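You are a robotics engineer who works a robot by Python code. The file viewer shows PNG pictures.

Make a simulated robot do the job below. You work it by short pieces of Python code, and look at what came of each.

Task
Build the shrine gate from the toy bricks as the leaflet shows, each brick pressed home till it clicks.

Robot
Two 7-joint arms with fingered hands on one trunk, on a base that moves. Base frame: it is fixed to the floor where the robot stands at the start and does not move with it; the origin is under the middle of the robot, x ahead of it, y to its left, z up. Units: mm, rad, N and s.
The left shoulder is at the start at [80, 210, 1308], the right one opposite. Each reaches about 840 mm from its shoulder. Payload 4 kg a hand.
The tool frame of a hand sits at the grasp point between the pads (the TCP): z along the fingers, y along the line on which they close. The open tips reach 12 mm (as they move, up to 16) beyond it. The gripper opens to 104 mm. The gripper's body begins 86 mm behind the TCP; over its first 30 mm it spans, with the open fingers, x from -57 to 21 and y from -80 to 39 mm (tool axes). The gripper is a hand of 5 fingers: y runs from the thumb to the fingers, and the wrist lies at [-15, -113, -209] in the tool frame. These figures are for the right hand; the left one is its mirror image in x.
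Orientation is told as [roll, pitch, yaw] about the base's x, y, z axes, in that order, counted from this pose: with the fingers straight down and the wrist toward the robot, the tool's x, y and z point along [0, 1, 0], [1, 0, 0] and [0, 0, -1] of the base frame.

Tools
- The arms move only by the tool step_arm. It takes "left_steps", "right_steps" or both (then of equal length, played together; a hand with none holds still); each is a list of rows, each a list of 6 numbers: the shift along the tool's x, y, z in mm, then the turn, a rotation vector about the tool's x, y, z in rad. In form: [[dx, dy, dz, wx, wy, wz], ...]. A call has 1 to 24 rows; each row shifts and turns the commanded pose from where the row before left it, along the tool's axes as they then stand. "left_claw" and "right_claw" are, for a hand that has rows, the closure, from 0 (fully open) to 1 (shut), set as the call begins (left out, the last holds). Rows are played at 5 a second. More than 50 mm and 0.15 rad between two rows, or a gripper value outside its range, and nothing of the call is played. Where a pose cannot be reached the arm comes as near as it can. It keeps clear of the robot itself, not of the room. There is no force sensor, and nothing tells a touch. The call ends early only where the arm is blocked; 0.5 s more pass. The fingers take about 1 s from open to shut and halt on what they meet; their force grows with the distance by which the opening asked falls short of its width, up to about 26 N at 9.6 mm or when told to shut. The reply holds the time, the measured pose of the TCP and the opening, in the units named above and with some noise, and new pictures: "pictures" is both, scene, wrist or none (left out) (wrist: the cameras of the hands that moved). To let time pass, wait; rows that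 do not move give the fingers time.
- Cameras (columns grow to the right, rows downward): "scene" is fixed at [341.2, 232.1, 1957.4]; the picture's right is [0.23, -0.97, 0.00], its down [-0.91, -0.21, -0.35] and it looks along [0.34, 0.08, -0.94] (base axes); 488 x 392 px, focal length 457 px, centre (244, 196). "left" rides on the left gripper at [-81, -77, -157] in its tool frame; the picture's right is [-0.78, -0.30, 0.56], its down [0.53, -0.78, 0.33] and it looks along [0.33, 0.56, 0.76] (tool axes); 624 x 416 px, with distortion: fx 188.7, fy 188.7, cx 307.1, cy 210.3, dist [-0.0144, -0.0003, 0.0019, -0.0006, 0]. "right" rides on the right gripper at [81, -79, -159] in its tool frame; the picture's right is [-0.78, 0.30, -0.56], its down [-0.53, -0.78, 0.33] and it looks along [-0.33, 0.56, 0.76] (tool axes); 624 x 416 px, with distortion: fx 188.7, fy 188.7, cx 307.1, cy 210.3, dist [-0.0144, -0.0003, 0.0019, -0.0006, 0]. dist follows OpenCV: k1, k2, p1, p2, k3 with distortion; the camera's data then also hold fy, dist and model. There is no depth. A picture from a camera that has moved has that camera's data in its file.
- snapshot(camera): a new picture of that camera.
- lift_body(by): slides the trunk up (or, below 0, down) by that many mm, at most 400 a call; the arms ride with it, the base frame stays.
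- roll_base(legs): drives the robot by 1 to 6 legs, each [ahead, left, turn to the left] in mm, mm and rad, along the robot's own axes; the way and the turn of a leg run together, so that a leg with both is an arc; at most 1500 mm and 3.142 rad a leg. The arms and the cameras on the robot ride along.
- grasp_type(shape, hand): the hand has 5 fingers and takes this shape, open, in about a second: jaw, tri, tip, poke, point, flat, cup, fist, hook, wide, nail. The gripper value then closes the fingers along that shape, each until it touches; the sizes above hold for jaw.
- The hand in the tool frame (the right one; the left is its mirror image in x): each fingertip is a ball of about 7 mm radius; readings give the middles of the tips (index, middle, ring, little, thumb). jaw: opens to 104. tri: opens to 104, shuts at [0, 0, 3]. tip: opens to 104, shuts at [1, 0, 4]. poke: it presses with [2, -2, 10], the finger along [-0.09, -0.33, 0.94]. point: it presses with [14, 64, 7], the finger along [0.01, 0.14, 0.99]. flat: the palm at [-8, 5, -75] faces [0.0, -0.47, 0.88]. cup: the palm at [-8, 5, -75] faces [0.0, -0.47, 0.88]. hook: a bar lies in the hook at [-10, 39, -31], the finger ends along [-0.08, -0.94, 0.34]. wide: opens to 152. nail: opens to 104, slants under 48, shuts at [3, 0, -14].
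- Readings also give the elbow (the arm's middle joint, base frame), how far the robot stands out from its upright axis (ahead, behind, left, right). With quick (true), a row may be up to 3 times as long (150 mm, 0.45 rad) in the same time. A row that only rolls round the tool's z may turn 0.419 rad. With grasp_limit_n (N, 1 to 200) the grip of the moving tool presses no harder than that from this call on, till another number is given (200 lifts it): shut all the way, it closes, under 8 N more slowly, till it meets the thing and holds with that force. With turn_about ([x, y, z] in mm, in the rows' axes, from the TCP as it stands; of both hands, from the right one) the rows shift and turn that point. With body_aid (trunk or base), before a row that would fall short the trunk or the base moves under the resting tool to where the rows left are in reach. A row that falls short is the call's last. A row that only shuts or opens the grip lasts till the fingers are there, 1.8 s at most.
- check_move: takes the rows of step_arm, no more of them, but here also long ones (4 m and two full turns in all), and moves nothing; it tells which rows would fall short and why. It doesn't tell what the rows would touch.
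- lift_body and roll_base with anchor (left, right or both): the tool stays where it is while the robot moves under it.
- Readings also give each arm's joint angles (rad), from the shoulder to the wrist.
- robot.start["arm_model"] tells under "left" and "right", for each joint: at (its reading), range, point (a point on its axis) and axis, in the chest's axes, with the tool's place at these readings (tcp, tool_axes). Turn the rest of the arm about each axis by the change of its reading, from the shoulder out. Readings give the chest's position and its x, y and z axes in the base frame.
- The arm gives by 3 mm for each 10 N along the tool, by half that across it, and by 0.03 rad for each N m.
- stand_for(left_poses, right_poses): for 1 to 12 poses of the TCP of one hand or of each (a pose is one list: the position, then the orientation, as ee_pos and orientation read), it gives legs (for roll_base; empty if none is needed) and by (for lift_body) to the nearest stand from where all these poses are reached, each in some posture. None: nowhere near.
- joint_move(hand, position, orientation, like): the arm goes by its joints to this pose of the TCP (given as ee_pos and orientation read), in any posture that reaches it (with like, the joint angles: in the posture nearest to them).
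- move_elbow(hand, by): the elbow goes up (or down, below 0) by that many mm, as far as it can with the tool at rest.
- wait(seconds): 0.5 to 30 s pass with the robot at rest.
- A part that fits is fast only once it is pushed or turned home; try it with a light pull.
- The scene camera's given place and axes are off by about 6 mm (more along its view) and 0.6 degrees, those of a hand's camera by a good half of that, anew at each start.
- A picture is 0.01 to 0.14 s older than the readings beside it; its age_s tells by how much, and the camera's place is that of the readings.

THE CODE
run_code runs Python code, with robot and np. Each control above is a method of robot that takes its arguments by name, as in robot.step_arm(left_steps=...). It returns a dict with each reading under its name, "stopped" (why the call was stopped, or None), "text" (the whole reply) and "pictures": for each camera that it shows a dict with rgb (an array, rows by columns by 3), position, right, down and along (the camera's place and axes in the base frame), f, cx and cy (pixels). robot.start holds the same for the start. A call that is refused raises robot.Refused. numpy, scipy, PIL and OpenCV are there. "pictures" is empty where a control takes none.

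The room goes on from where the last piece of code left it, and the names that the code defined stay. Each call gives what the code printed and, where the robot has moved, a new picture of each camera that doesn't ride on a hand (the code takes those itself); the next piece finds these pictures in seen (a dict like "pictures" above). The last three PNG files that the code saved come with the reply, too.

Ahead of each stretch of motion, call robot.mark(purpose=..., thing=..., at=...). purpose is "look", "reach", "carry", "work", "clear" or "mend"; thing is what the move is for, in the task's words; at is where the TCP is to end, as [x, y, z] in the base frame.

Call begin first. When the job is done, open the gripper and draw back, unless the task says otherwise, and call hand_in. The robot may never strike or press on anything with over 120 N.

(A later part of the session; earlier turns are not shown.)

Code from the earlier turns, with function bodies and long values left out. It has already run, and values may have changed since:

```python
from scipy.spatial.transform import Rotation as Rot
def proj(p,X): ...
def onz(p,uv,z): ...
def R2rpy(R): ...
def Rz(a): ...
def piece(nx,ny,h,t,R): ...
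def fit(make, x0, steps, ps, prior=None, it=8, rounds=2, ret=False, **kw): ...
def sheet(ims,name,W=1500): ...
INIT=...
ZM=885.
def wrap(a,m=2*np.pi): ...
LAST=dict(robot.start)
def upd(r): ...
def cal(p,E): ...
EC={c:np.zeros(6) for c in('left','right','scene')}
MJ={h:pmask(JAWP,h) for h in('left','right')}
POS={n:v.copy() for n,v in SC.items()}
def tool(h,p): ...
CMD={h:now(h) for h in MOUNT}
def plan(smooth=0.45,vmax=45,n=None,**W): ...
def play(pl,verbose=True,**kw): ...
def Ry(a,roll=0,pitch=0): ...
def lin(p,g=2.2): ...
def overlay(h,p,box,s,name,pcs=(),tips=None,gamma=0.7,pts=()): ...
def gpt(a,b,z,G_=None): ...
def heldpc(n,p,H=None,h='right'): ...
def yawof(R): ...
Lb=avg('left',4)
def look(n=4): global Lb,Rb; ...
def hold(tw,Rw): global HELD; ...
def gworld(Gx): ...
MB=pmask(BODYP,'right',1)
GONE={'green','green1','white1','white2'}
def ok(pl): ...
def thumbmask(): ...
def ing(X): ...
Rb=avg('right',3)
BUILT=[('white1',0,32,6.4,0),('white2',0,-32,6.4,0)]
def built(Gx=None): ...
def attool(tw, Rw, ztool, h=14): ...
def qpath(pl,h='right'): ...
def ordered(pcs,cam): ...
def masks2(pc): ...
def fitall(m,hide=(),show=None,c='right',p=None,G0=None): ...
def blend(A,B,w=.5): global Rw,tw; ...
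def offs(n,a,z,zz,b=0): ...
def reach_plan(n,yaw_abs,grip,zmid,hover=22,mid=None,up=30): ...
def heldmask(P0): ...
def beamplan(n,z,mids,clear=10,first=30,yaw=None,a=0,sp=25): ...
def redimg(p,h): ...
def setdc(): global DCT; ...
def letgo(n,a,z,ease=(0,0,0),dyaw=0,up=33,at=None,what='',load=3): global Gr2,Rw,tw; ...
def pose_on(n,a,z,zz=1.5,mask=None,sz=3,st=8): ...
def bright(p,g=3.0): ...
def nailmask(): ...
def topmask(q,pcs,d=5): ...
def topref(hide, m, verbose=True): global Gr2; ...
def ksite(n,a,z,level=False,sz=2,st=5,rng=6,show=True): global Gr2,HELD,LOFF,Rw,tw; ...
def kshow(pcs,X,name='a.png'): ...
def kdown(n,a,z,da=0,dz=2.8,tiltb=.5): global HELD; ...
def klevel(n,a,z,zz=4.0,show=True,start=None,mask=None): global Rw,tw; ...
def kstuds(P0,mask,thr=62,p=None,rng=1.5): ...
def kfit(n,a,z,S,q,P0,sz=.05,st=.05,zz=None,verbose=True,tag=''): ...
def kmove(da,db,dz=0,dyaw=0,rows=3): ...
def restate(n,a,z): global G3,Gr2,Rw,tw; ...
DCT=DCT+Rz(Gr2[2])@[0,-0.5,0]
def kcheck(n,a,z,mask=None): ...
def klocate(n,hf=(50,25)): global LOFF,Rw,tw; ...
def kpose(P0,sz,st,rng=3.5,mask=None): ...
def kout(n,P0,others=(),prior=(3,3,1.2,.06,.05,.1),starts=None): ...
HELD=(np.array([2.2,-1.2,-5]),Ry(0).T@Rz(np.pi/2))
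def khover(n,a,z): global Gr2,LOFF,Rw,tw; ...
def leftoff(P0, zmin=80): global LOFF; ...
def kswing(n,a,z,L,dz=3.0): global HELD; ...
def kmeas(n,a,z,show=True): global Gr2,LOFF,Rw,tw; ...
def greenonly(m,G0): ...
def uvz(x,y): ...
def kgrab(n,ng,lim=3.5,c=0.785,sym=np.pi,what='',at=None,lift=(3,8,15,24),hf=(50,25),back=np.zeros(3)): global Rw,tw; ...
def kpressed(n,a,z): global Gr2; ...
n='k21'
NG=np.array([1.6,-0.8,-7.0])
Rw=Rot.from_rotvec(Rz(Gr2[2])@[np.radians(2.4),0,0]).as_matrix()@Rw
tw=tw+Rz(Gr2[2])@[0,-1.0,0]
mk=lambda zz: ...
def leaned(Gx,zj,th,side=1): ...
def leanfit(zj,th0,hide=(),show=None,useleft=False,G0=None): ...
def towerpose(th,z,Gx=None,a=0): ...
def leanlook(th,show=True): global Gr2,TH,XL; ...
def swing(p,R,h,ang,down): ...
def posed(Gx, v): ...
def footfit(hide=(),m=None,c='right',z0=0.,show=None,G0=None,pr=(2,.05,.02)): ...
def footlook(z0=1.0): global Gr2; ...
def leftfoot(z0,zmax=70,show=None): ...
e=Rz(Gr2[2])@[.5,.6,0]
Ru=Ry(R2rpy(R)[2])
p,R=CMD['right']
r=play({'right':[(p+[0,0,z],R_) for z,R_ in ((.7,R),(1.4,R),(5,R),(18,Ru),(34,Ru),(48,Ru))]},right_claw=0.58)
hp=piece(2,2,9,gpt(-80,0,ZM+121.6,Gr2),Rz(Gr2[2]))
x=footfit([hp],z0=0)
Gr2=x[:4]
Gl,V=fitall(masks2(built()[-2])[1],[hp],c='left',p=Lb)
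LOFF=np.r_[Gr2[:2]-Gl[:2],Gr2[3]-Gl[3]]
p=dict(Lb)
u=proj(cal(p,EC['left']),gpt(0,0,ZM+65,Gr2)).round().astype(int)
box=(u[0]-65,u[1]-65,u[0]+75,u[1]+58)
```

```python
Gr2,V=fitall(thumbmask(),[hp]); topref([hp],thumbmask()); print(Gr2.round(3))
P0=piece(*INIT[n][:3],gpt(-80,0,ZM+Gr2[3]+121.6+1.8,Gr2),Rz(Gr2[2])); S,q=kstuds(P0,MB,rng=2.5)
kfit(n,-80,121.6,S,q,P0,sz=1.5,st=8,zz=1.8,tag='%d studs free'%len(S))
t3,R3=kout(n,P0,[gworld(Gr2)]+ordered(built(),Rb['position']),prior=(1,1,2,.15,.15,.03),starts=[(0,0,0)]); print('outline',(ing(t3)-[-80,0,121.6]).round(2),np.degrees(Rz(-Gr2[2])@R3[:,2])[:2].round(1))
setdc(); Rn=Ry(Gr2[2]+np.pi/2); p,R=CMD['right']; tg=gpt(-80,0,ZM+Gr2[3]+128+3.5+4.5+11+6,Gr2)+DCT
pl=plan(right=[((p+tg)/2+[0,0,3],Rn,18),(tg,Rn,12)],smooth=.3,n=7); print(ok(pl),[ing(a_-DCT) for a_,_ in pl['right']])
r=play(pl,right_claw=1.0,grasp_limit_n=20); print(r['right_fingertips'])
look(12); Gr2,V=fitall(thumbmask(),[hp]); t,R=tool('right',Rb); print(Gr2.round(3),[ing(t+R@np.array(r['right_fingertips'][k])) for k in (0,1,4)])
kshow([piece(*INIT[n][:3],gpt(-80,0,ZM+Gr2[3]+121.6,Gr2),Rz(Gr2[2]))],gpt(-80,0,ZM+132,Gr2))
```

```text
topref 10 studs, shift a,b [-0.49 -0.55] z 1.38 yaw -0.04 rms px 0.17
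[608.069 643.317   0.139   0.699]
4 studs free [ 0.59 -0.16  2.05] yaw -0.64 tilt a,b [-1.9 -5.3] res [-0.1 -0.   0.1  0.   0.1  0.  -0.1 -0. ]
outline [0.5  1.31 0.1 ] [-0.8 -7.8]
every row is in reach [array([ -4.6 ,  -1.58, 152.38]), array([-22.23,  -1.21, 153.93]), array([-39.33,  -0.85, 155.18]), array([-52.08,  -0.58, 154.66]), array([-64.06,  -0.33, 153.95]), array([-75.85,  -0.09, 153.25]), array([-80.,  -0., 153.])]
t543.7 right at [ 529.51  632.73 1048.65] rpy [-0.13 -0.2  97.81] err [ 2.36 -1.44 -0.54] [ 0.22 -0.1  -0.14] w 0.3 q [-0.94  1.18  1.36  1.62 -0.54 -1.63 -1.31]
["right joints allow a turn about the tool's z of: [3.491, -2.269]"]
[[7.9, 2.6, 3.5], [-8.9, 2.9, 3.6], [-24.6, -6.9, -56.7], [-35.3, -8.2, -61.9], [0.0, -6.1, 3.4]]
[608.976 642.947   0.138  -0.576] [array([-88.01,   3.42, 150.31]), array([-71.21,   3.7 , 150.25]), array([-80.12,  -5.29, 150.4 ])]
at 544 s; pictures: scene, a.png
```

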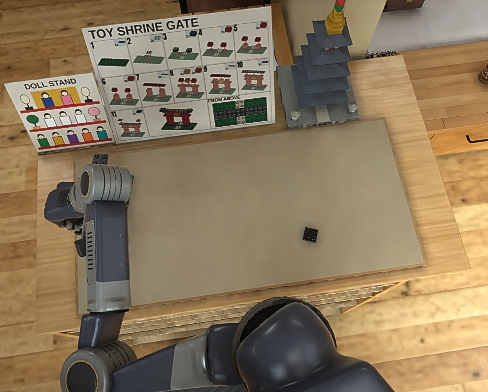

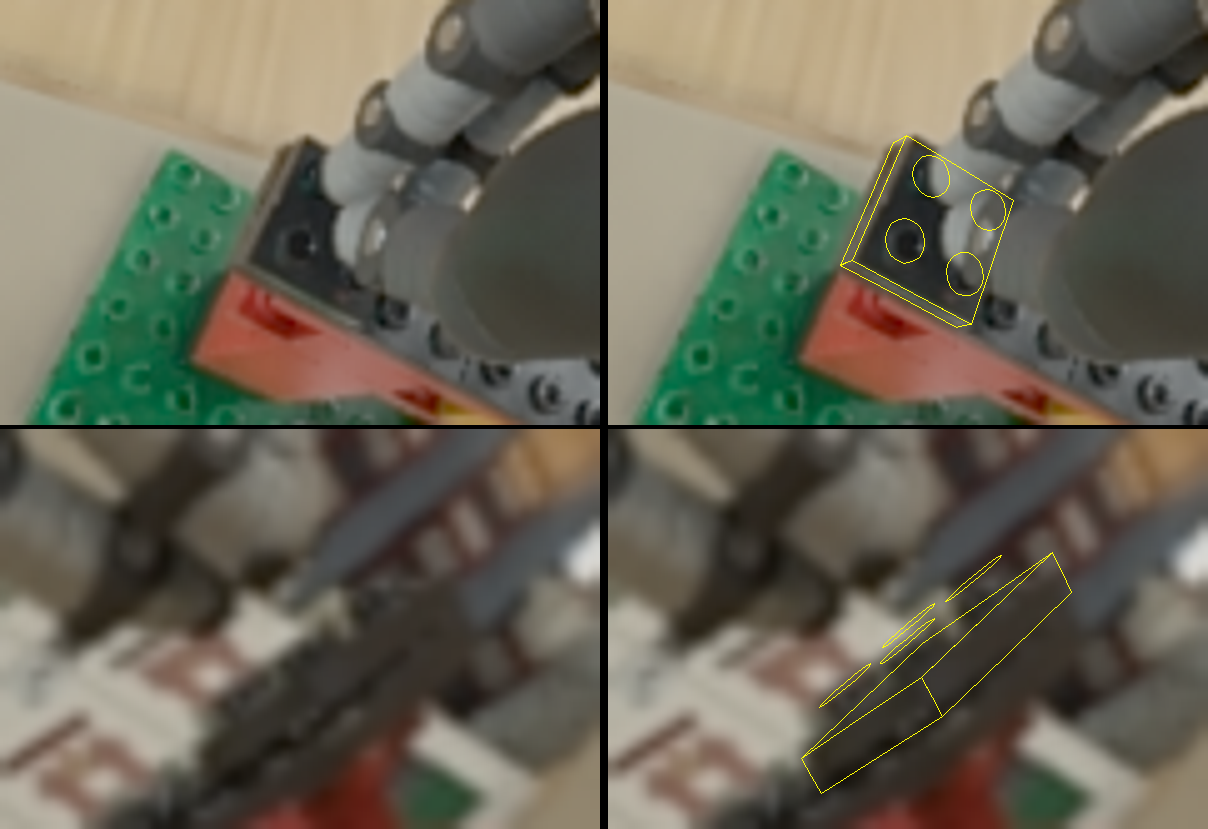

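```python
def tips3():
    t,R=tool('right',Rb); return np.array([ing(t+R@np.array(LAST['right_fingertips'][k])) for k in (0,1,4)])
T=tips3(); p,R=CMD['right']; e=Rz(Gr2[2])@[-79.7-T[:2,0].mean(),6.2-T[:2,1].mean(),0]; z0=T[:2,2].mean()
rows=[(p+e*f+[0,0,z-z0],R) for z,f in ((147,.8),(143.5,1),(140,1),(136.5,1),(133,1))]
r=play({'right':rows}); print(r['right_fingertips'])
def pressview(a):
    global Gr2
    look(16); hp=piece(2,2,9,gpt(a,0,ZM+121.6,Gr2),Rz(Gr2[2])); x=footfit([hp],z0=0.5); Gr2=x[:4]; print(tips3())
    p=dict(Lb); p['position']=p['position']+LOFF; X=gpt(a,0,ZM+124,Gr2); u=proj(cal(p,EC['left']),X).round().astype(int); box=(u[0]-30,u[1]-22,u[0]+26,u[1]+20)
    u=proj(cal(Rb,EC['right']),X).round().astype(int); bx=(u[0]-45,u[1]-32,u[0]+40,u[1]+32)
    sheet([overlay('left',p,box,13,None,[],gamma=.45),overlay('right',Rb,bx,8.5,None,[],gamma=.5)],'a.png',W=1500)
pressview(-80)
```

```text
t545.3 right at [ 527.8   635.49 1039.34] rpy [-0.18 -0.86 97.93] err [ 1.1  -1.28  7.42] [ 0.88 -0.06 -0.02] w 0.3 q [-0.95  1.17  1.4   1.6  -0.52 -1.6  -1.33]
["right joints allow a turn about the tool's z of: [3.491, -2.443]"]
[[7.2, 2.8, 4.2], [-8.3, -1.4, 2.3], [-25.3, -4.5, -64.9], [-37.4, -6.1, -70.2], [1.0, -2.5, 1.7]]
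right green [607.395 642.293   0.136  -1.417] lift -0.98 +- 0.25 lean 0.42 pitch 0.96 cost 0.211
[[-87.09   7.19 140.51]
 [-71.6    2.97 142.4 ]
 [-80.9    1.86 142.96]]
at 546 s; pictures: scene, a.png
```

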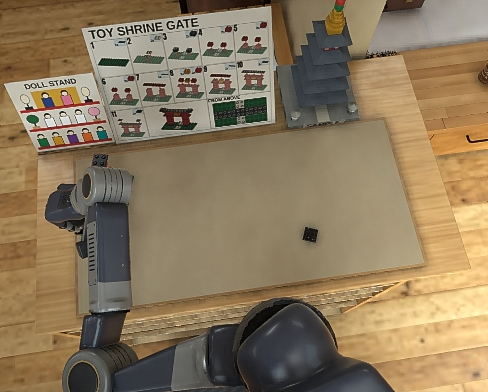

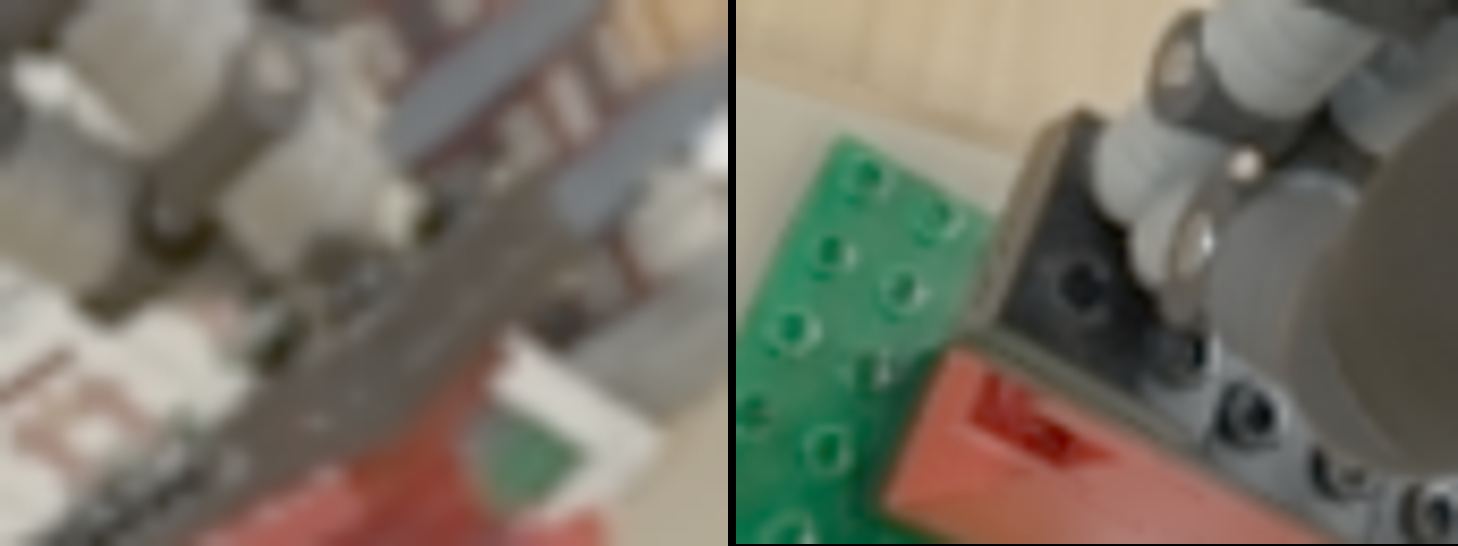

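```python
look(24); hp=piece(2,2,9,gpt(-80,0,ZM+121.6,Gr2),Rz(Gr2[2])); Gr2,V=fitall(thumbmask()|topmask(cal(Rb,EC['right']),[hp],3),[]); print(Gr2.round(3))
P0=piece(*INIT[n][:3],gpt(-80,0,ZM+Gr2[3]+121.6,Gr2),Rz(Gr2[2]))
Q=Rot.from_rotvec(Rz(Gr2[2])@[-.12,0,0]).as_matrix(); hh=gpt(-80,16,ZM+Gr2[3]+121.6,Gr2); P1=piece(*INIT[n][:3],hh+Q@(P0['t']-hh),Q@P0['R'])|{'col':(0,255,255)}
u=proj(cal(Rb,EC['right']),P0['t']).round().astype(int); bx=(u[0]-24,u[1]-26,u[0]+26,u[1]+22)
sheet([overlay('right',Rb,bx,14,None,[],gamma=.45),overlay('right',Rb,bx,14,None,[P0,P1,built()[-3]|{'col':(0,255,0)}],gamma=.45)],'a.png',W=1500)
```

```text
[607.333 642.184   0.135  -1.038]
at 546 s; pictures: a.png
```

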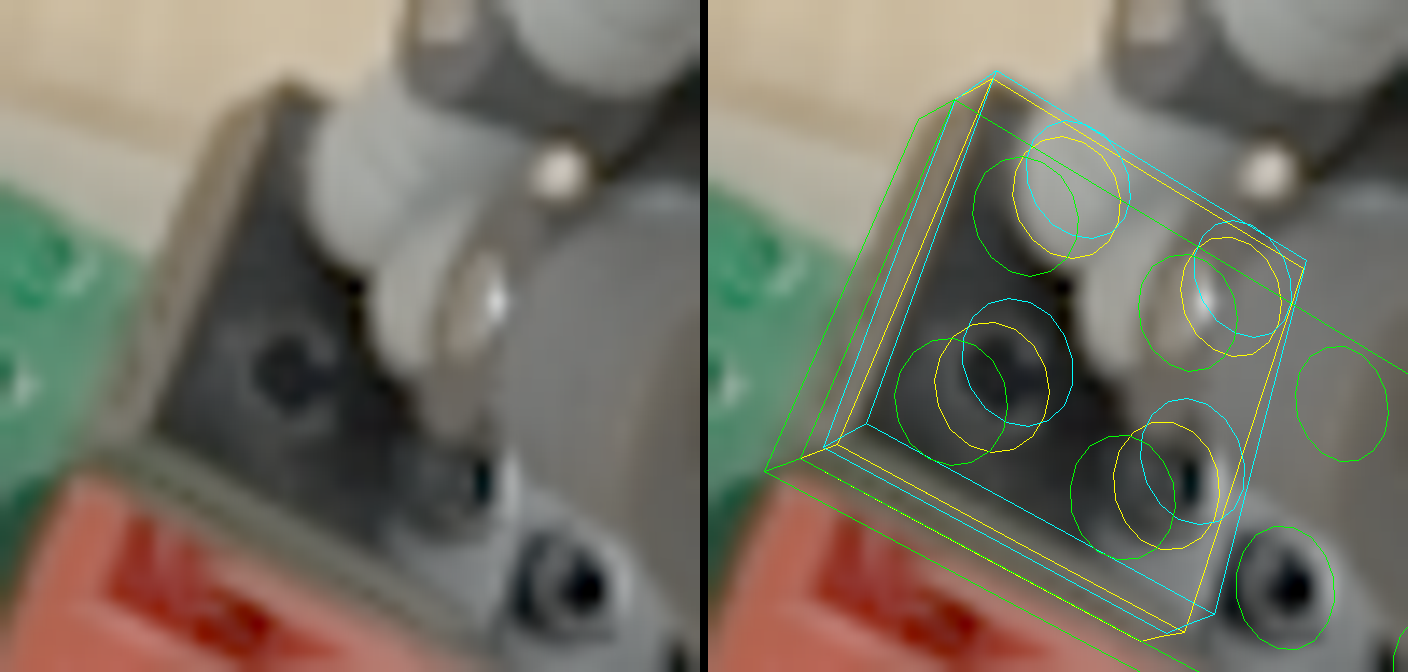

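```python
p,R=CMD['right']; e=Rz(Gr2[2])@[0,-4.6,0]
r=play({'right':[(p+[0,0,4],R),(p+[0,0,8],R),(p+[0,0,12.5],R),(p+e+[0,0,13],R)]}); print(r['right_fingertips'])
look(12); Gr2,V=fitall(thumbmask(),[hp]); T=tips3(); print(Gr2.round(3),T)
```

```text
t547.6 right at [ 529.43  631.86 1046.52] rpy [-0.3  -0.21 97.84] err [ 2.12 -0.36  1.6 ] [ 0.25 -0.27 -0.11] w 0.3 q [-0.95  1.18  1.38  1.62 -0.53 -1.62 -1.32]
["right joints allow a turn about the tool's z of: [3.491, -2.269]"]
[[9.3, 4.0, 4.7], [-9.4, -1.6, 2.3], [-25.4, -4.4, -64.1], [-37.4, -6.1, -70.2], [0.7, 1.4, 0.4]]
[607.546 643.395   0.14   -0.098] [[-88.63   3.44 144.57]
 [-69.94  -2.19 147.02]
 [-80.05   0.82 148.89]]
at 549 s; pictures: scene
```

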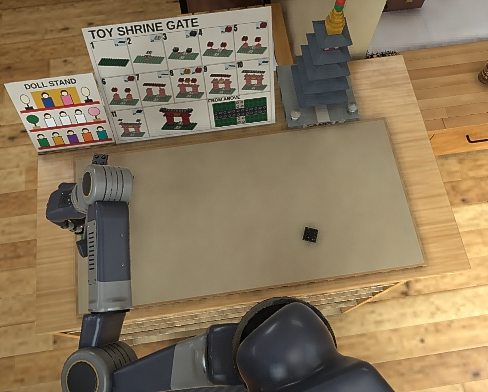

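```python
p,R=CMD['right']; e=Rz(Gr2[2])@[0,1.0,1]
r=play({'right':[(p+e,R)]*3},right_claw=0.96,grasp_limit_n=200); print(r['right_fingertips'])
look(12); Gr2,V=fitall(thumbmask(),[hp]); T=tips3(); print(Gr2.round(3),T)
P0=piece(*INIT[n][:3],gpt(-80,0,ZM+Gr2[3]+121.6,Gr2),Rz(Gr2[2])); kshow([P0],gpt(-80,0,ZM+130,Gr2))
```

```text
t550.0 right at [ 527.92  632.02 1047.61] rpy [-0.11 -0.19 97.84] err [ 0.74 -1.18  1.69] [ 0.2  -0.09 -0.11] w 2.9 q [-0.94  1.18  1.38  1.62 -0.54 -1.62 -1.32]
["right joints allow a turn about the tool's z of: [3.491, -2.269]"]
[[9.3, 8.4, 3.9], [-9.2, 8.5, 3.6], [-25.1, -6.1, -56.9], [-36.3, -8.2, -62.4], [-0.9, -9.5, 3.0]]
[607.642 642.979   0.138  -0.406] [[-89.76   8.5  148.71]
 [-71.26   8.59 149.05]
 [-79.57  -9.41 149.58]]
at 550 s; pictures: scene, a.png
```

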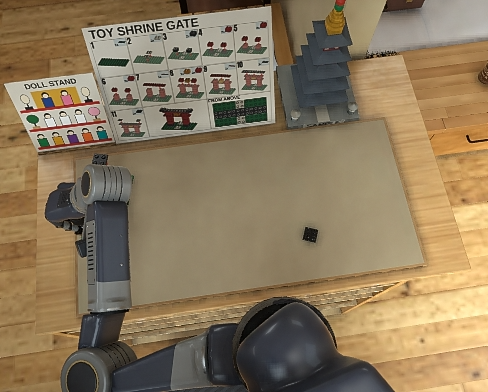

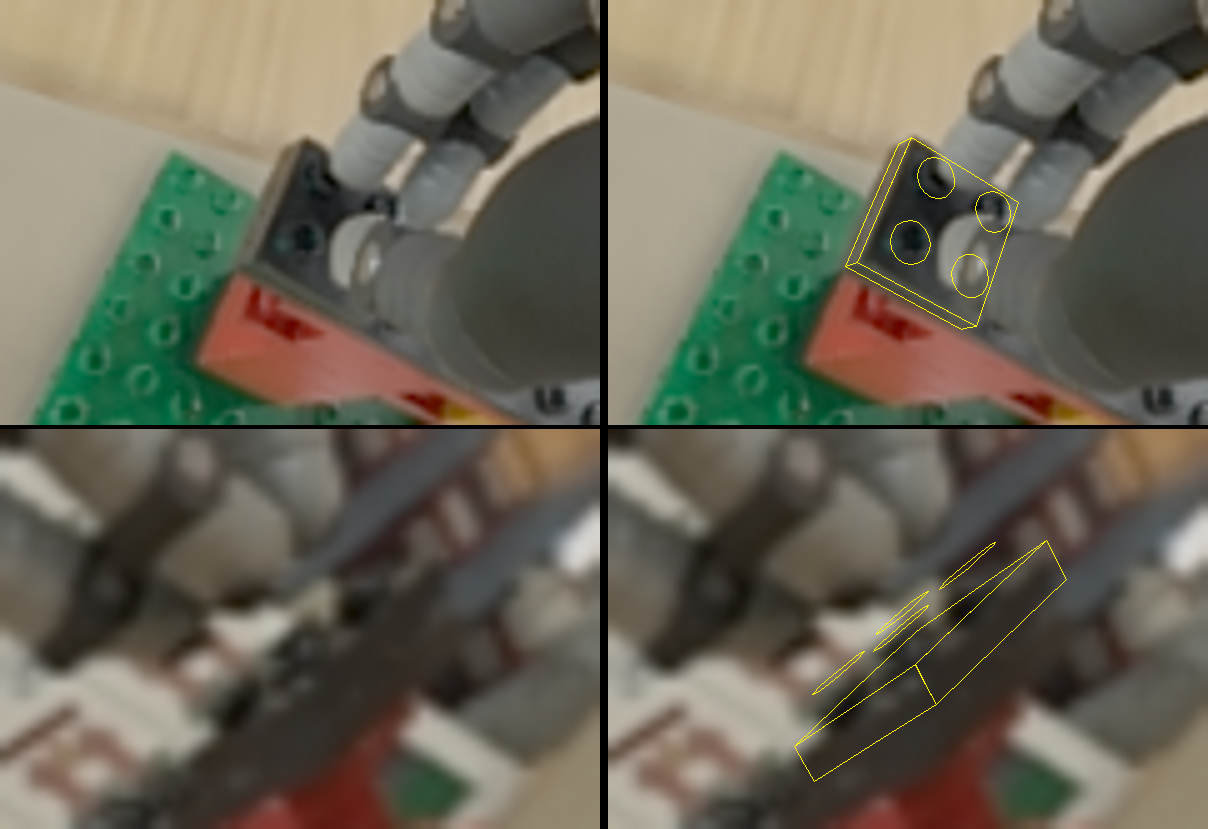

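```python
def press3(a,ztip,roll=.06,lead=(4.5,1.5,-1.5,-4.5,-7.5,-10)):
    T=tips3(); p,R=CMD['right']; mid=.5*T[:2].mean(0)+.5*T[2]; Q=Rot.from_rotvec(Rz(Gr2[2])@[roll,0,0]).as_matrix()
    e=Rz(Gr2[2])@[a-mid[0],-mid[1]-3.5*roll,0]; rows=[(p+e+[0,0,ztip+d-mid[2]],Q@R) for d in lead]
    r=play({'right':rows}); print(r['right_fingertips']); return r
press3(-79.6,140.3); pressview(-80)
```

```text
t551.8 right at [ 526.62  632.82 1038.45] rpy [-0.18 -4.31 98.05] err [-0.97 -0.67 11.46] [ 0.89 -0.05  0.08] w 5.2 q [-0.95  1.14  1.43  1.64 -0.43 -1.6  -1.36]
["right joints allow a turn about the tool's z of: [3.665, -2.094]"]
[[8.1, 7.7, 3.5], [-8.6, 8.0, 2.9], [-24.3, -6.9, -55.9], [-36.3, -8.2, -62.4], [-0.4, -11.7, 3.0]]
right green [607.546 643.308   0.14   -0.202] lift 0.30 +- 0.25 lean 0.11 pitch -0.09 cost 0.217
[[-89.69   8.88 140.3 ]
 [-72.99   9.13 140.98]
 [-81.19 -10.5  139.37]]
at 552 s; pictures: scene, a.png
```

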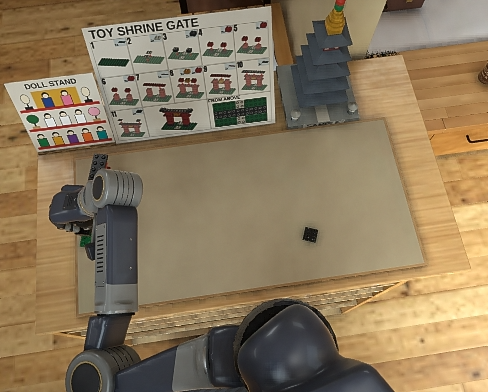

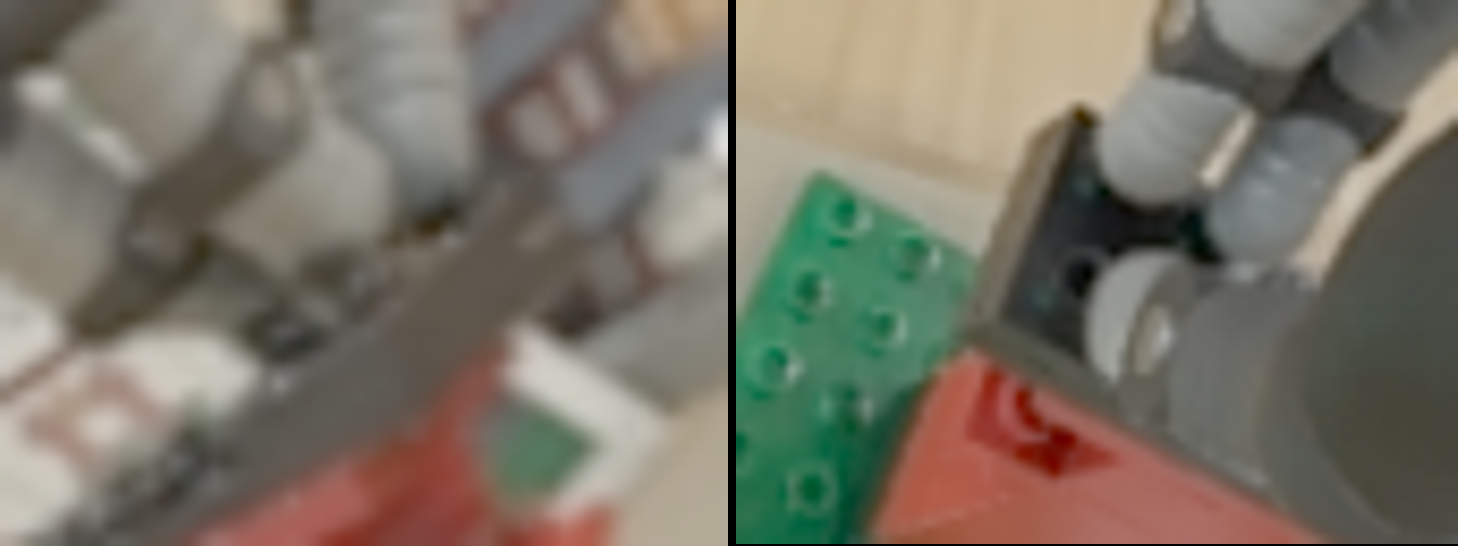

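```python
BUILT.append(('k21',-80,0,121.6,0)); GONE.add('k21'); n='k22'
p,R=CMD['right']; robot.mark(purpose='reach',thing='black 2x2 plate',at=np.r_[POS[n][:2],ZM-7].round().tolist())
Ru=Ry(R2rpy(R)[2]); r=play({'right':[(p+[0,0,z],R_) for z,R_ in ((5,R),(11,R),(22,R),(34,Ru),(42,Ru))]},verbose=False)
r=upd(robot.grasp_type(shape='nail',hand='right'))
look(16); Gr2,V=fitall(nailmask()); print(Gr2.round(3),V.rms); kcheck('k21',-80,121.6,mask=nailmask()); kshow([built()[-1],built()[-4]|{'col':(0,255,255)}],built()[-1]['t'])
for y in (89.3,-0.7):
    pl,pg=reach_plan(n,y,NG,ZM+150,up=0,hover=20,mid=[(610,500,np.radians(98+(y-98)*.3),ZM+150)]); o=ok(pl); print(y,o,len(pl['right'])); qpath(pl)
```

```text
["right joints allow a turn about the tool's z of: [3.316, -2.269]"]
[608.637 643.891   0.133  -0.235] 3.126859948715151
k21 proud -0.17 4 studs, rest [-0.1  0.4  0.2  0.4  0.1  0.3  0.1  0.1]
   free [-0.52 -0.41  0.48] yaw -0.50 tilt a,b [0.3 2.1] res [-0.1 -0.   0.1  0.1  0.  -0.  -0.1 -0.1]
89.3 every row is in reach 16
min q2 1.29  min margin 0.08  max err 0.0 [ 0.53  1.29  2.01  1.58 -1.11 -1.78 -2.91]
-0.7 every row is in reach 17
min q2 0.77  min margin 0.30  max err 0.0 [-0.39  0.77  2.18  2.08 -0.03 -1.26 -1.14]
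at 554 s; pictures: scene, a.png
```

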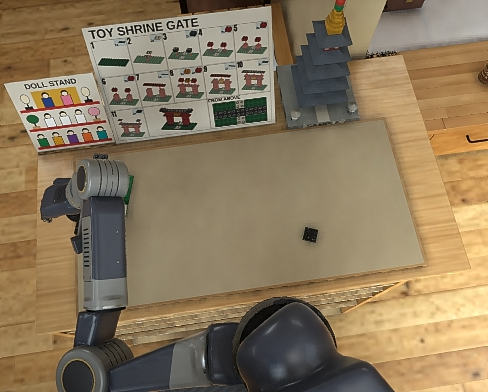

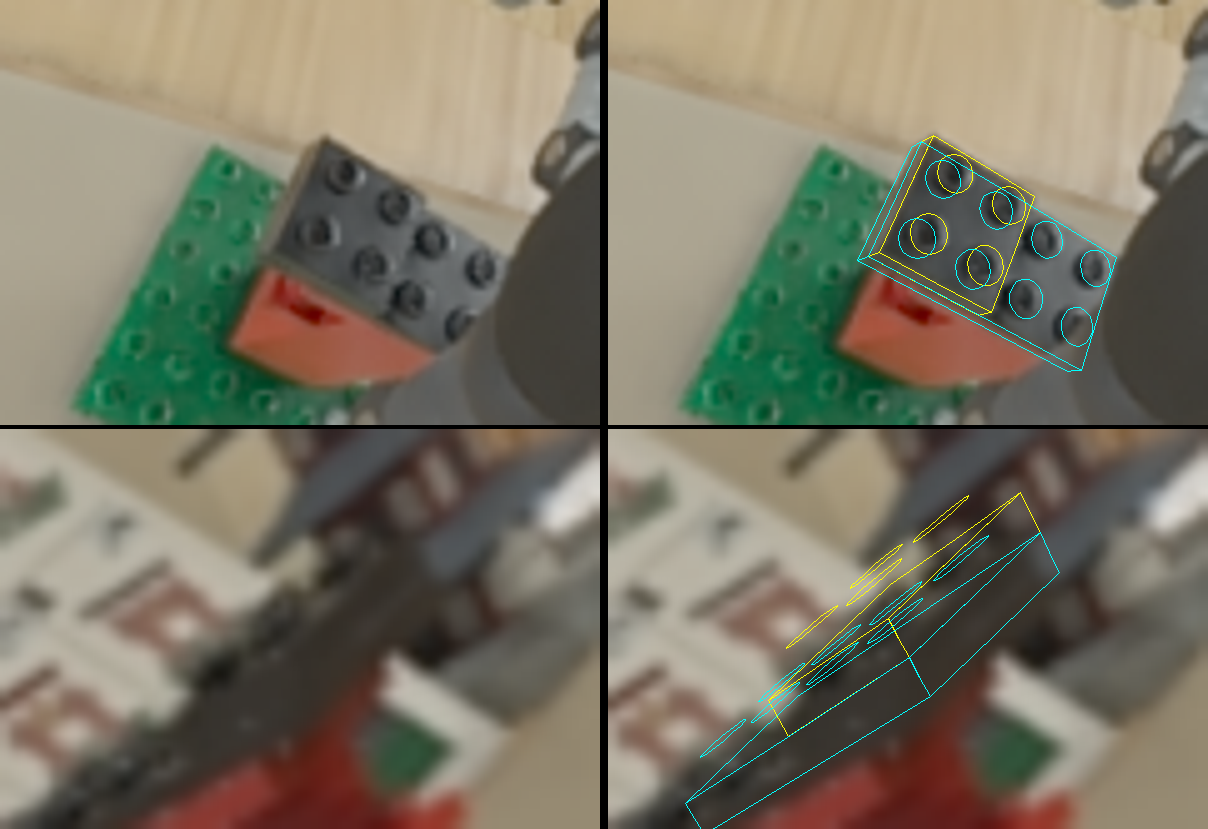

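```python
pl,pg=reach_plan(n,-0.7,NG,ZM+150,up=0,hover=20,mid=[(612,500,np.radians(66),ZM+150)]); o=ok(pl); print(o,len(pl['right']))
if o.startswith('every'):
    r=play(pl,right_claw=0.60); klocate(n,(36,20))
    tw,Rw=kout(n,piece(*INIT[n][:3],tw,Rw),prior=(3,3,.5,.002,.002,.05)); hold(tw,Rw); print(tw,np.degrees(yawof(Rw)),HELD[0])
```

```text
every row is in reach 17
t558.0 right at [662.06 147.63 908.44] rpy [-0.21  0.26 -0.76] err [ 0.11 -0.89 -0.97] [-0.2   0.26 -0.04] w 42.5 q [-0.38  0.77  2.17  2.08 -0.04 -1.27 -1.13]
["right joints allow a turn about the tool's z of: [1.047, -1.222]"]
k22 at [657.96 147.76 894.19] normal [-0.  -0.1] yaw -0.64 moved [-2.   -0.57 -1.23] [ 0.1 -0.   0.1] rms [1.4] sd [0.15 0.19 0.3 ] [40, 41, 42]
in tool [ 0.13 -4.03 14.28]
studs 3 [657.09 148.41 895.56] -2.41 [ 0.  -0.3  0.4 -0.  -1.6  1.6]
in tool [ 0.51 -4.56 13.45]
tips in piece [array([33.1,  1.7, 27.2]), array([-24.5,   0.2,  28.3])]
[658.19094857 147.61193077 893.91277308] -0.6278573126883058 [-0.01262298 -3.79995086 14.54714722]
at 558 s; pictures: scene, a.png
```

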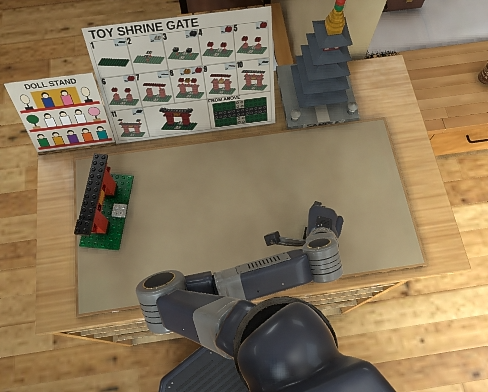

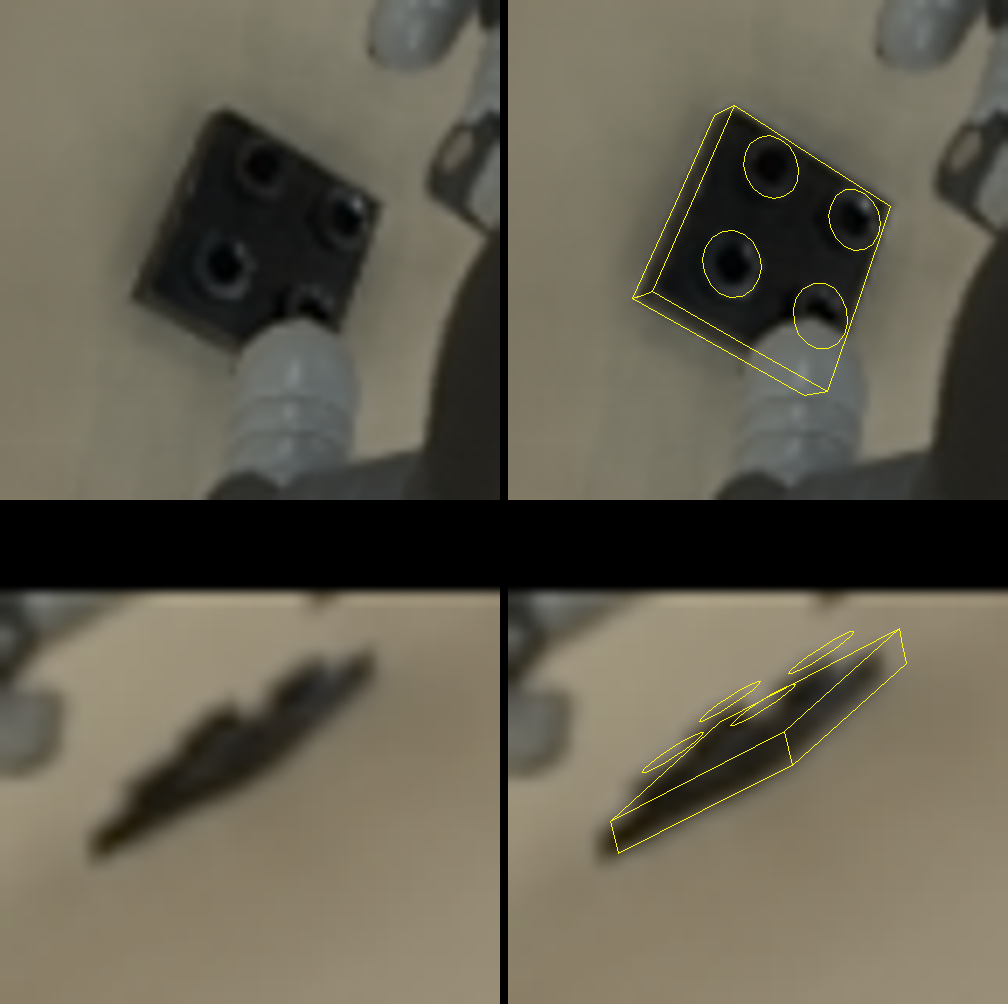

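```python
kgrab(n,NG,lim=3,sym=np.pi/2,what='black 2x2 plate',at=gpt(80,0,ZM+121.6-4,Gr2),hf=(36,20))
```

```text
["right joints allow a turn about the tool's z of: [1.047, -1.222]"]
[[1.6, 28.4, -13.9], [-8.6, -4.2, -45.5], [-25.6, -7.5, -55.5], [-36.3, -7.4, -61.8], [1.0, -29.2, -14.7]] [658.9 146.9 887.9]
in tool [ 2.93 -1.1  -5.93]
down 1.5
t560.1 right at [660.85 146.22 889.58] rpy [-0.22 -0.2  -0.88] err [ 1.98 -1.73  3.18] [-0.22 -0.2  -0.29] w 30.6 q [-0.41  0.76  2.24  2.03  0.02 -1.21 -1.17]
["right joints allow a turn about the tool's z of: [1.047, -0.873]"]
[[1.8, 21.8, -14.0], [-8.6, -4.0, -47.1], [-25.6, -7.5, -55.5], [-36.3, -7.4, -61.8], [2.6, -21.8, -14.9]]
t561.2 right at [659.14 146.2  910.3 ] rpy [-0.27  0.21 -0.79] err [ 0.26 -1.75 -0.11] [-0.27  0.21 -0.2 ] w 27.8 q [-0.39  0.76  2.19  2.09 -0.02 -1.28 -1.13]
["right joints allow a turn about the tool's z of: [1.047, -1.222]"]
[[1.7, 20.8, -14.7], [-8.5, -3.6, -52.9], [-24.6, -7.6, -60.8], [-36.4, -7.9, -66.1], [2.6, -21.8, -14.9]]
[658.97 147.66 913.82] -0.44 tilt in tool x,y [ 7.  -0.1] in tool [ 1.44 -0.2  -3.53]
tips in piece [array([21. , -1.2, 11.1]), array([-21.6,  -0.1,  11.5])]
at 561 s; pictures: scene, a.png
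```

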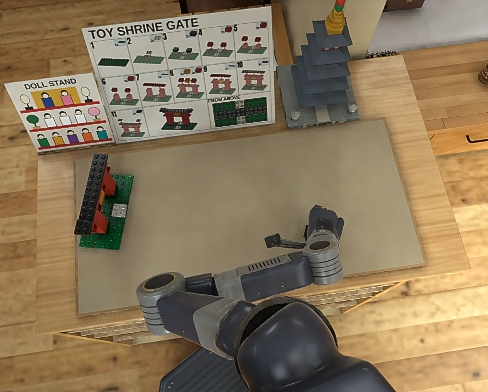

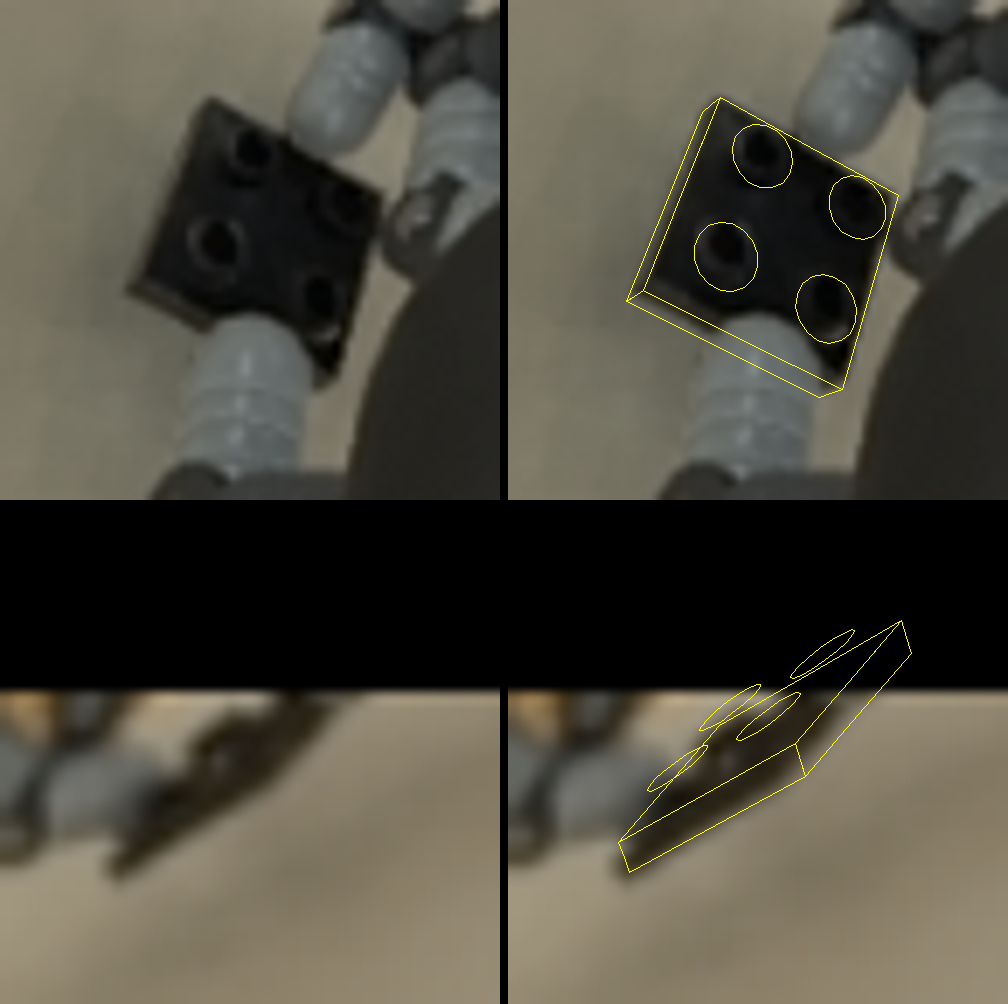

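```python
q=cal(robot.snapshot(camera='scene')['pictures']['scene'],EC['scene']); print([ing(onz(q,np.array(uv,float),ZM-10)) for uv in ((38,152),(76,148),(115,143))])
tw=attool(tw,Rw,-4.0,h=6); hold(tw,Rw)
pl,hv=beamplan(n,121.6,[(668,215,60,10),(690,440,140,48),(695,585,152,84)],clear=10,sp=42,a=80)
o=ok(pl); print(o,len(pl['right']),hv); qpath(pl)
if o.startswith('every') and ing(onz(q,np.array((76,148),float),ZM-10))[0]>150:
    r=play(pl); print(r['right_fingertips']); khover(n,80,121.6)
```

```text
[array([141.15, 214.11,  -9.76]), array([162.11, 118.51,  -9.76]), array([186.33,  20.22,  -9.76])]
every row is in reach 18 [ 690.73578235  656.94854147 1028.51109099]
min q2 0.79  min margin 0.38  max err 0.0 [-0.39  1.32  1.4   0.99 -0.63 -1.46 -1.42]
t565.9 right at [ 693.51  654.18 1028.44] rpy [ 0.13 -0.24 97.28] err [ 2.78 -2.77 -0.07] [0.22 0.16 0.  ] w 26.9 q [-0.37  1.25  1.26  1.01 -0.49 -1.52 -1.36]
["right joints allow a turn about the tool's z of: [2.443, -0.698]"]
[[3.1, 20.7, -14.1], [-8.5, -3.6, -52.9], [-24.6, -7.6, -60.8], [-36.4, -7.9, -66.1], [3.3, -21.6, -14.3]]
green [607.539 643.842   0.132   0.042] | outline [ 5.02 -0.49 13.44] yaw -1.92 tilt a,b [-9.7  3.1] in tool [ 1.57  0.53 -2.05] hand [ 86.59  -1.03 132.99]
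studs [ 4.81 -0.11 13.62] yaw -1.57 tilt a,b [-10.1   0.2] res [ 0.1 -0.  -0.1  0.1 -0.3  0.   0.3 -0.1]
at 566 s; pictures: scene, a.png
```

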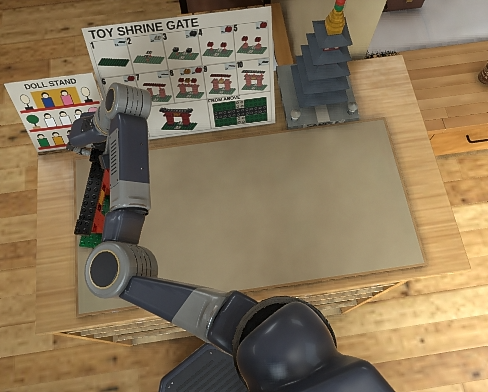

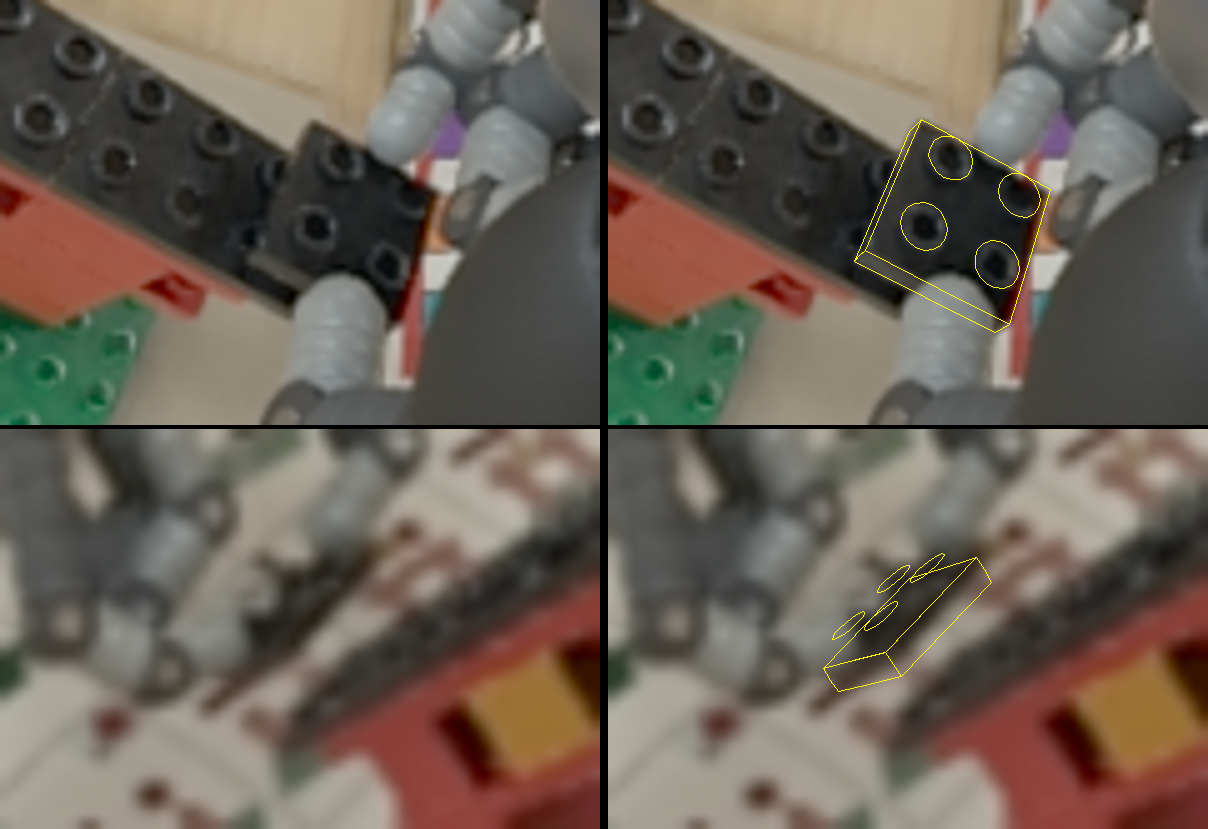

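```python
P0=heldpc(n,Rb); S,q=kstuds(P0,MB); B=kfit(n,80,121.6,S,q,P0,sz=1,st=4,verbose=False); blend((tw,Rw),B,.5)
topref([P0],nailmask()); tw=attool(tw,Rw,-3.2,h=6); Rw=Rot.from_rotvec(Rz(Gr2[2])@[np.radians(1.6),0,0]).as_matrix()@Rw; hold(tw,Rw); print(ing(tw)-[80,0,121.6])
kswing(n,80,121.6,13,dz=2.6)
_kmeas=kmeas
def kmeas2(n,a,z):
    global Gr2
    _kmeas(n,a,z,show=False); P0=heldpc(n,Rb); topref([P0],nailmask()); print('  by the roof studs: if 4.5',offs(n,a,z,4.5).round(2),'if 3.3',offs(n,a,z,3.3).round(2),'yaw %.2f'%np.degrees(wrap(yawof(Rw)-Gr2[2],np.pi/2)),'hand',ing(tool('right',Rb)[0]))
    kshow([piece(*INIT[n][:3],gpt(a,0,ZM+Gr2[3]+z+3.3,Gr2),Rz(Gr2[2])),built()[-2]|{'col':(0,255,255)}],tw)
kmeas2(n,80,121.6)
```

```text
topref 20 studs, shift a,b [-0.33  0.14] z -0.46 yaw 0.00 rms px 0.10
[ 4.73 -1.   15.05]
t567.2 right at [ 687.82  655.8  1017.61] rpy [ 0.03 -0.19 99.19] err [ 0.88 -1.76  1.46] [0.18 0.06 0.02] w 27.0 q [-0.36  1.23  1.26  1.   -0.48 -1.51 -1.39]
["right joints allow a turn about the tool's z of: [2.443, -0.698]"]
[[2.8, 19.8, -14.5], [-8.5, -3.6, -52.9], [-24.6, -7.6, -60.8], [-36.4, -7.9, -66.1], [3.3, -21.6, -14.3]]
outline level 4.5 [-0.72  1.28  4.49] yaw 2.37 | free [-0.91  1.19  4.57] yaw 1.27 tilt [-1.2  1.2]
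4 studs level 4.5 [-0.35  1.87  4.5 ] yaw -0.42 tilt a,b [-0. -0.] res [-0.6 -3.   1.4  0.2  0.5  0.5 -1.3 -0.1]
        free [-0.24  2.23  4.5 ] yaw -0.77 tilt a,b [-0.9 -2.2] res [-0.8 -2.9  1.   0.2  0.7  0.5 -1.2 -0.1]
blend: if 4.5 [-0.54  1.57] if 3.3 [0.06 2.24] yaw 0.97
green [606.674 643.652   0.133  -0.503] in tool [ 2.57  0.37 -3.39] hand [ 82.04   1.28 122.7 ]
topref 20 studs, shift a,b [-0.27 -0.05] z -0.07 yaw 0.02 rms px 0.09
  by the roof studs: if 4.5 [-0.24  1.63] if 3.3 [0.36 2.3 ] yaw 0.95 hand [ 82.31   1.3  122.78]
at 567 s; pictures: scene, a.png
```

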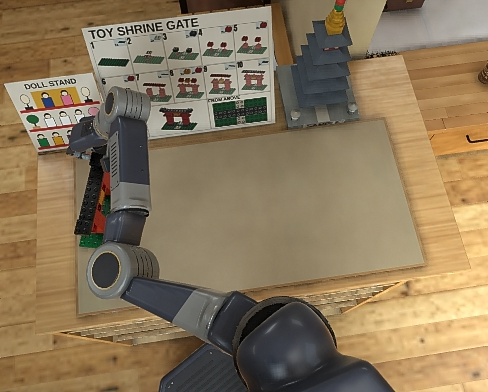

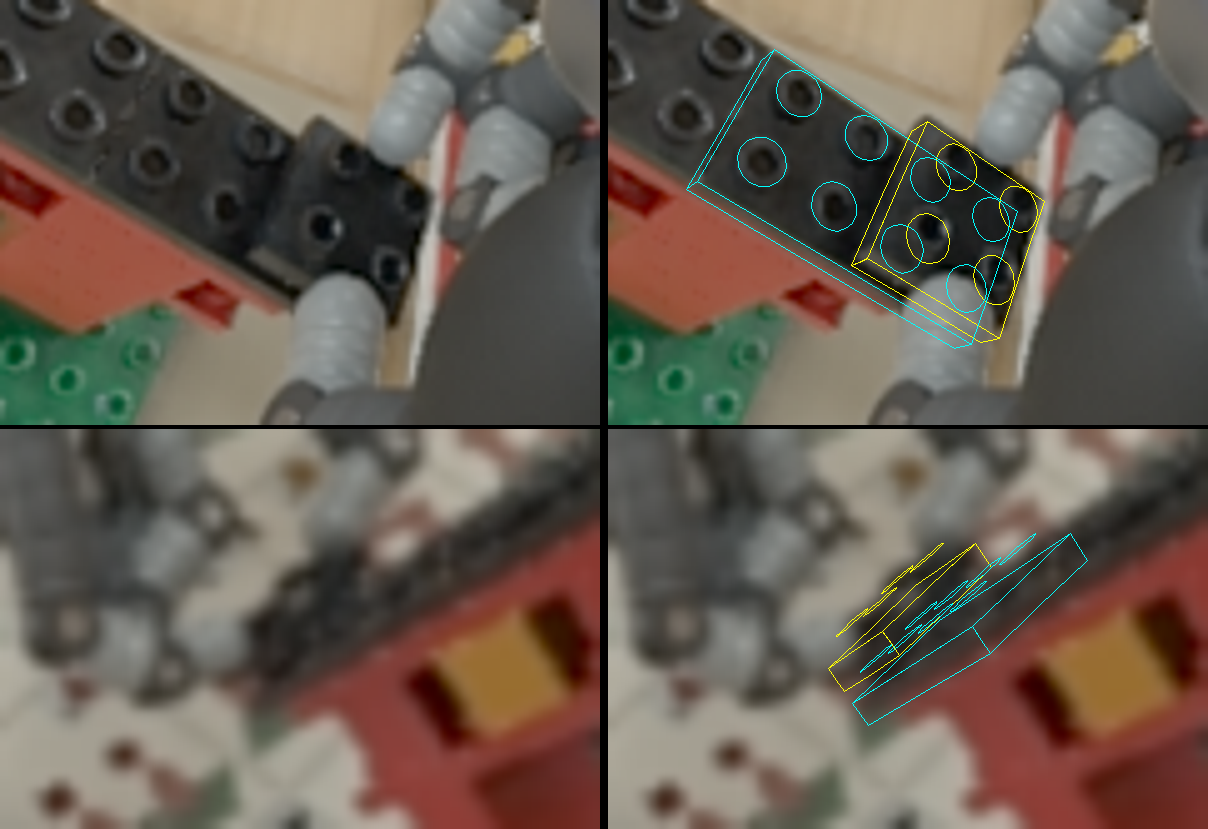

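```python
kmove(0.3,-1.5,-1.1,dyaw=-1.4); kmeas2(n,80,121.6)
```

```text
t567.9 right at [ 689.13  656.09 1017.58] rpy [-0.03 -0.33 97.78] err [1.7  0.04 2.53] [0.33 0.02 0.01] w 27.5 q [-0.38  1.22  1.26  1.01 -0.47 -1.5  -1.38]
["right joints allow a turn about the tool's z of: [2.443, -0.698]"]
[[2.8, 19.8, -14.5], [-8.5, -3.6, -52.9], [-24.6, -7.6, -60.8], [-36.4, -7.9, -66.1], [3.3, -21.6, -14.3]]
outline level 4.5 [-1.39  0.71  4.52] yaw 0.12 | free [-0.61  1.62  3.03] yaw 0.72 tilt [ 0.5 -0.7]
4 studs level 4.5 [-1.59  0.94  4.5 ] yaw -0.47 tilt a,b [-0. -0.] res [-0.2 -0.7  0.8  0.   0.2  1.7 -2.4 -0. ]
        free [-1.46  1.9   4.33] yaw 0.14 tilt a,b [-0.1 -4. ] res [-0.4 -0.8  0.6  0.2  0.5  1.4 -2.1 -0.2]
blend: if 4.5 [-1.48  0.84] if 3.3 [-0.87  1.5 ] yaw -0.18
green [608.334 644.767   0.127   0.226] in tool [ 3.07 -0.09 -4.17] hand [ 81.58   0.97 121.94]
topref 20 studs, shift a,b [-0.25 -0.12] z -0.00 yaw -0.08 rms px 0.11
  by the roof studs: if 4.5 [-1.23  1.08] if 3.3 [-0.62  1.74] yaw -0.10 hand [ 81.83   1.21 121.95]
at 568 s; pictures: scene, a.png
```

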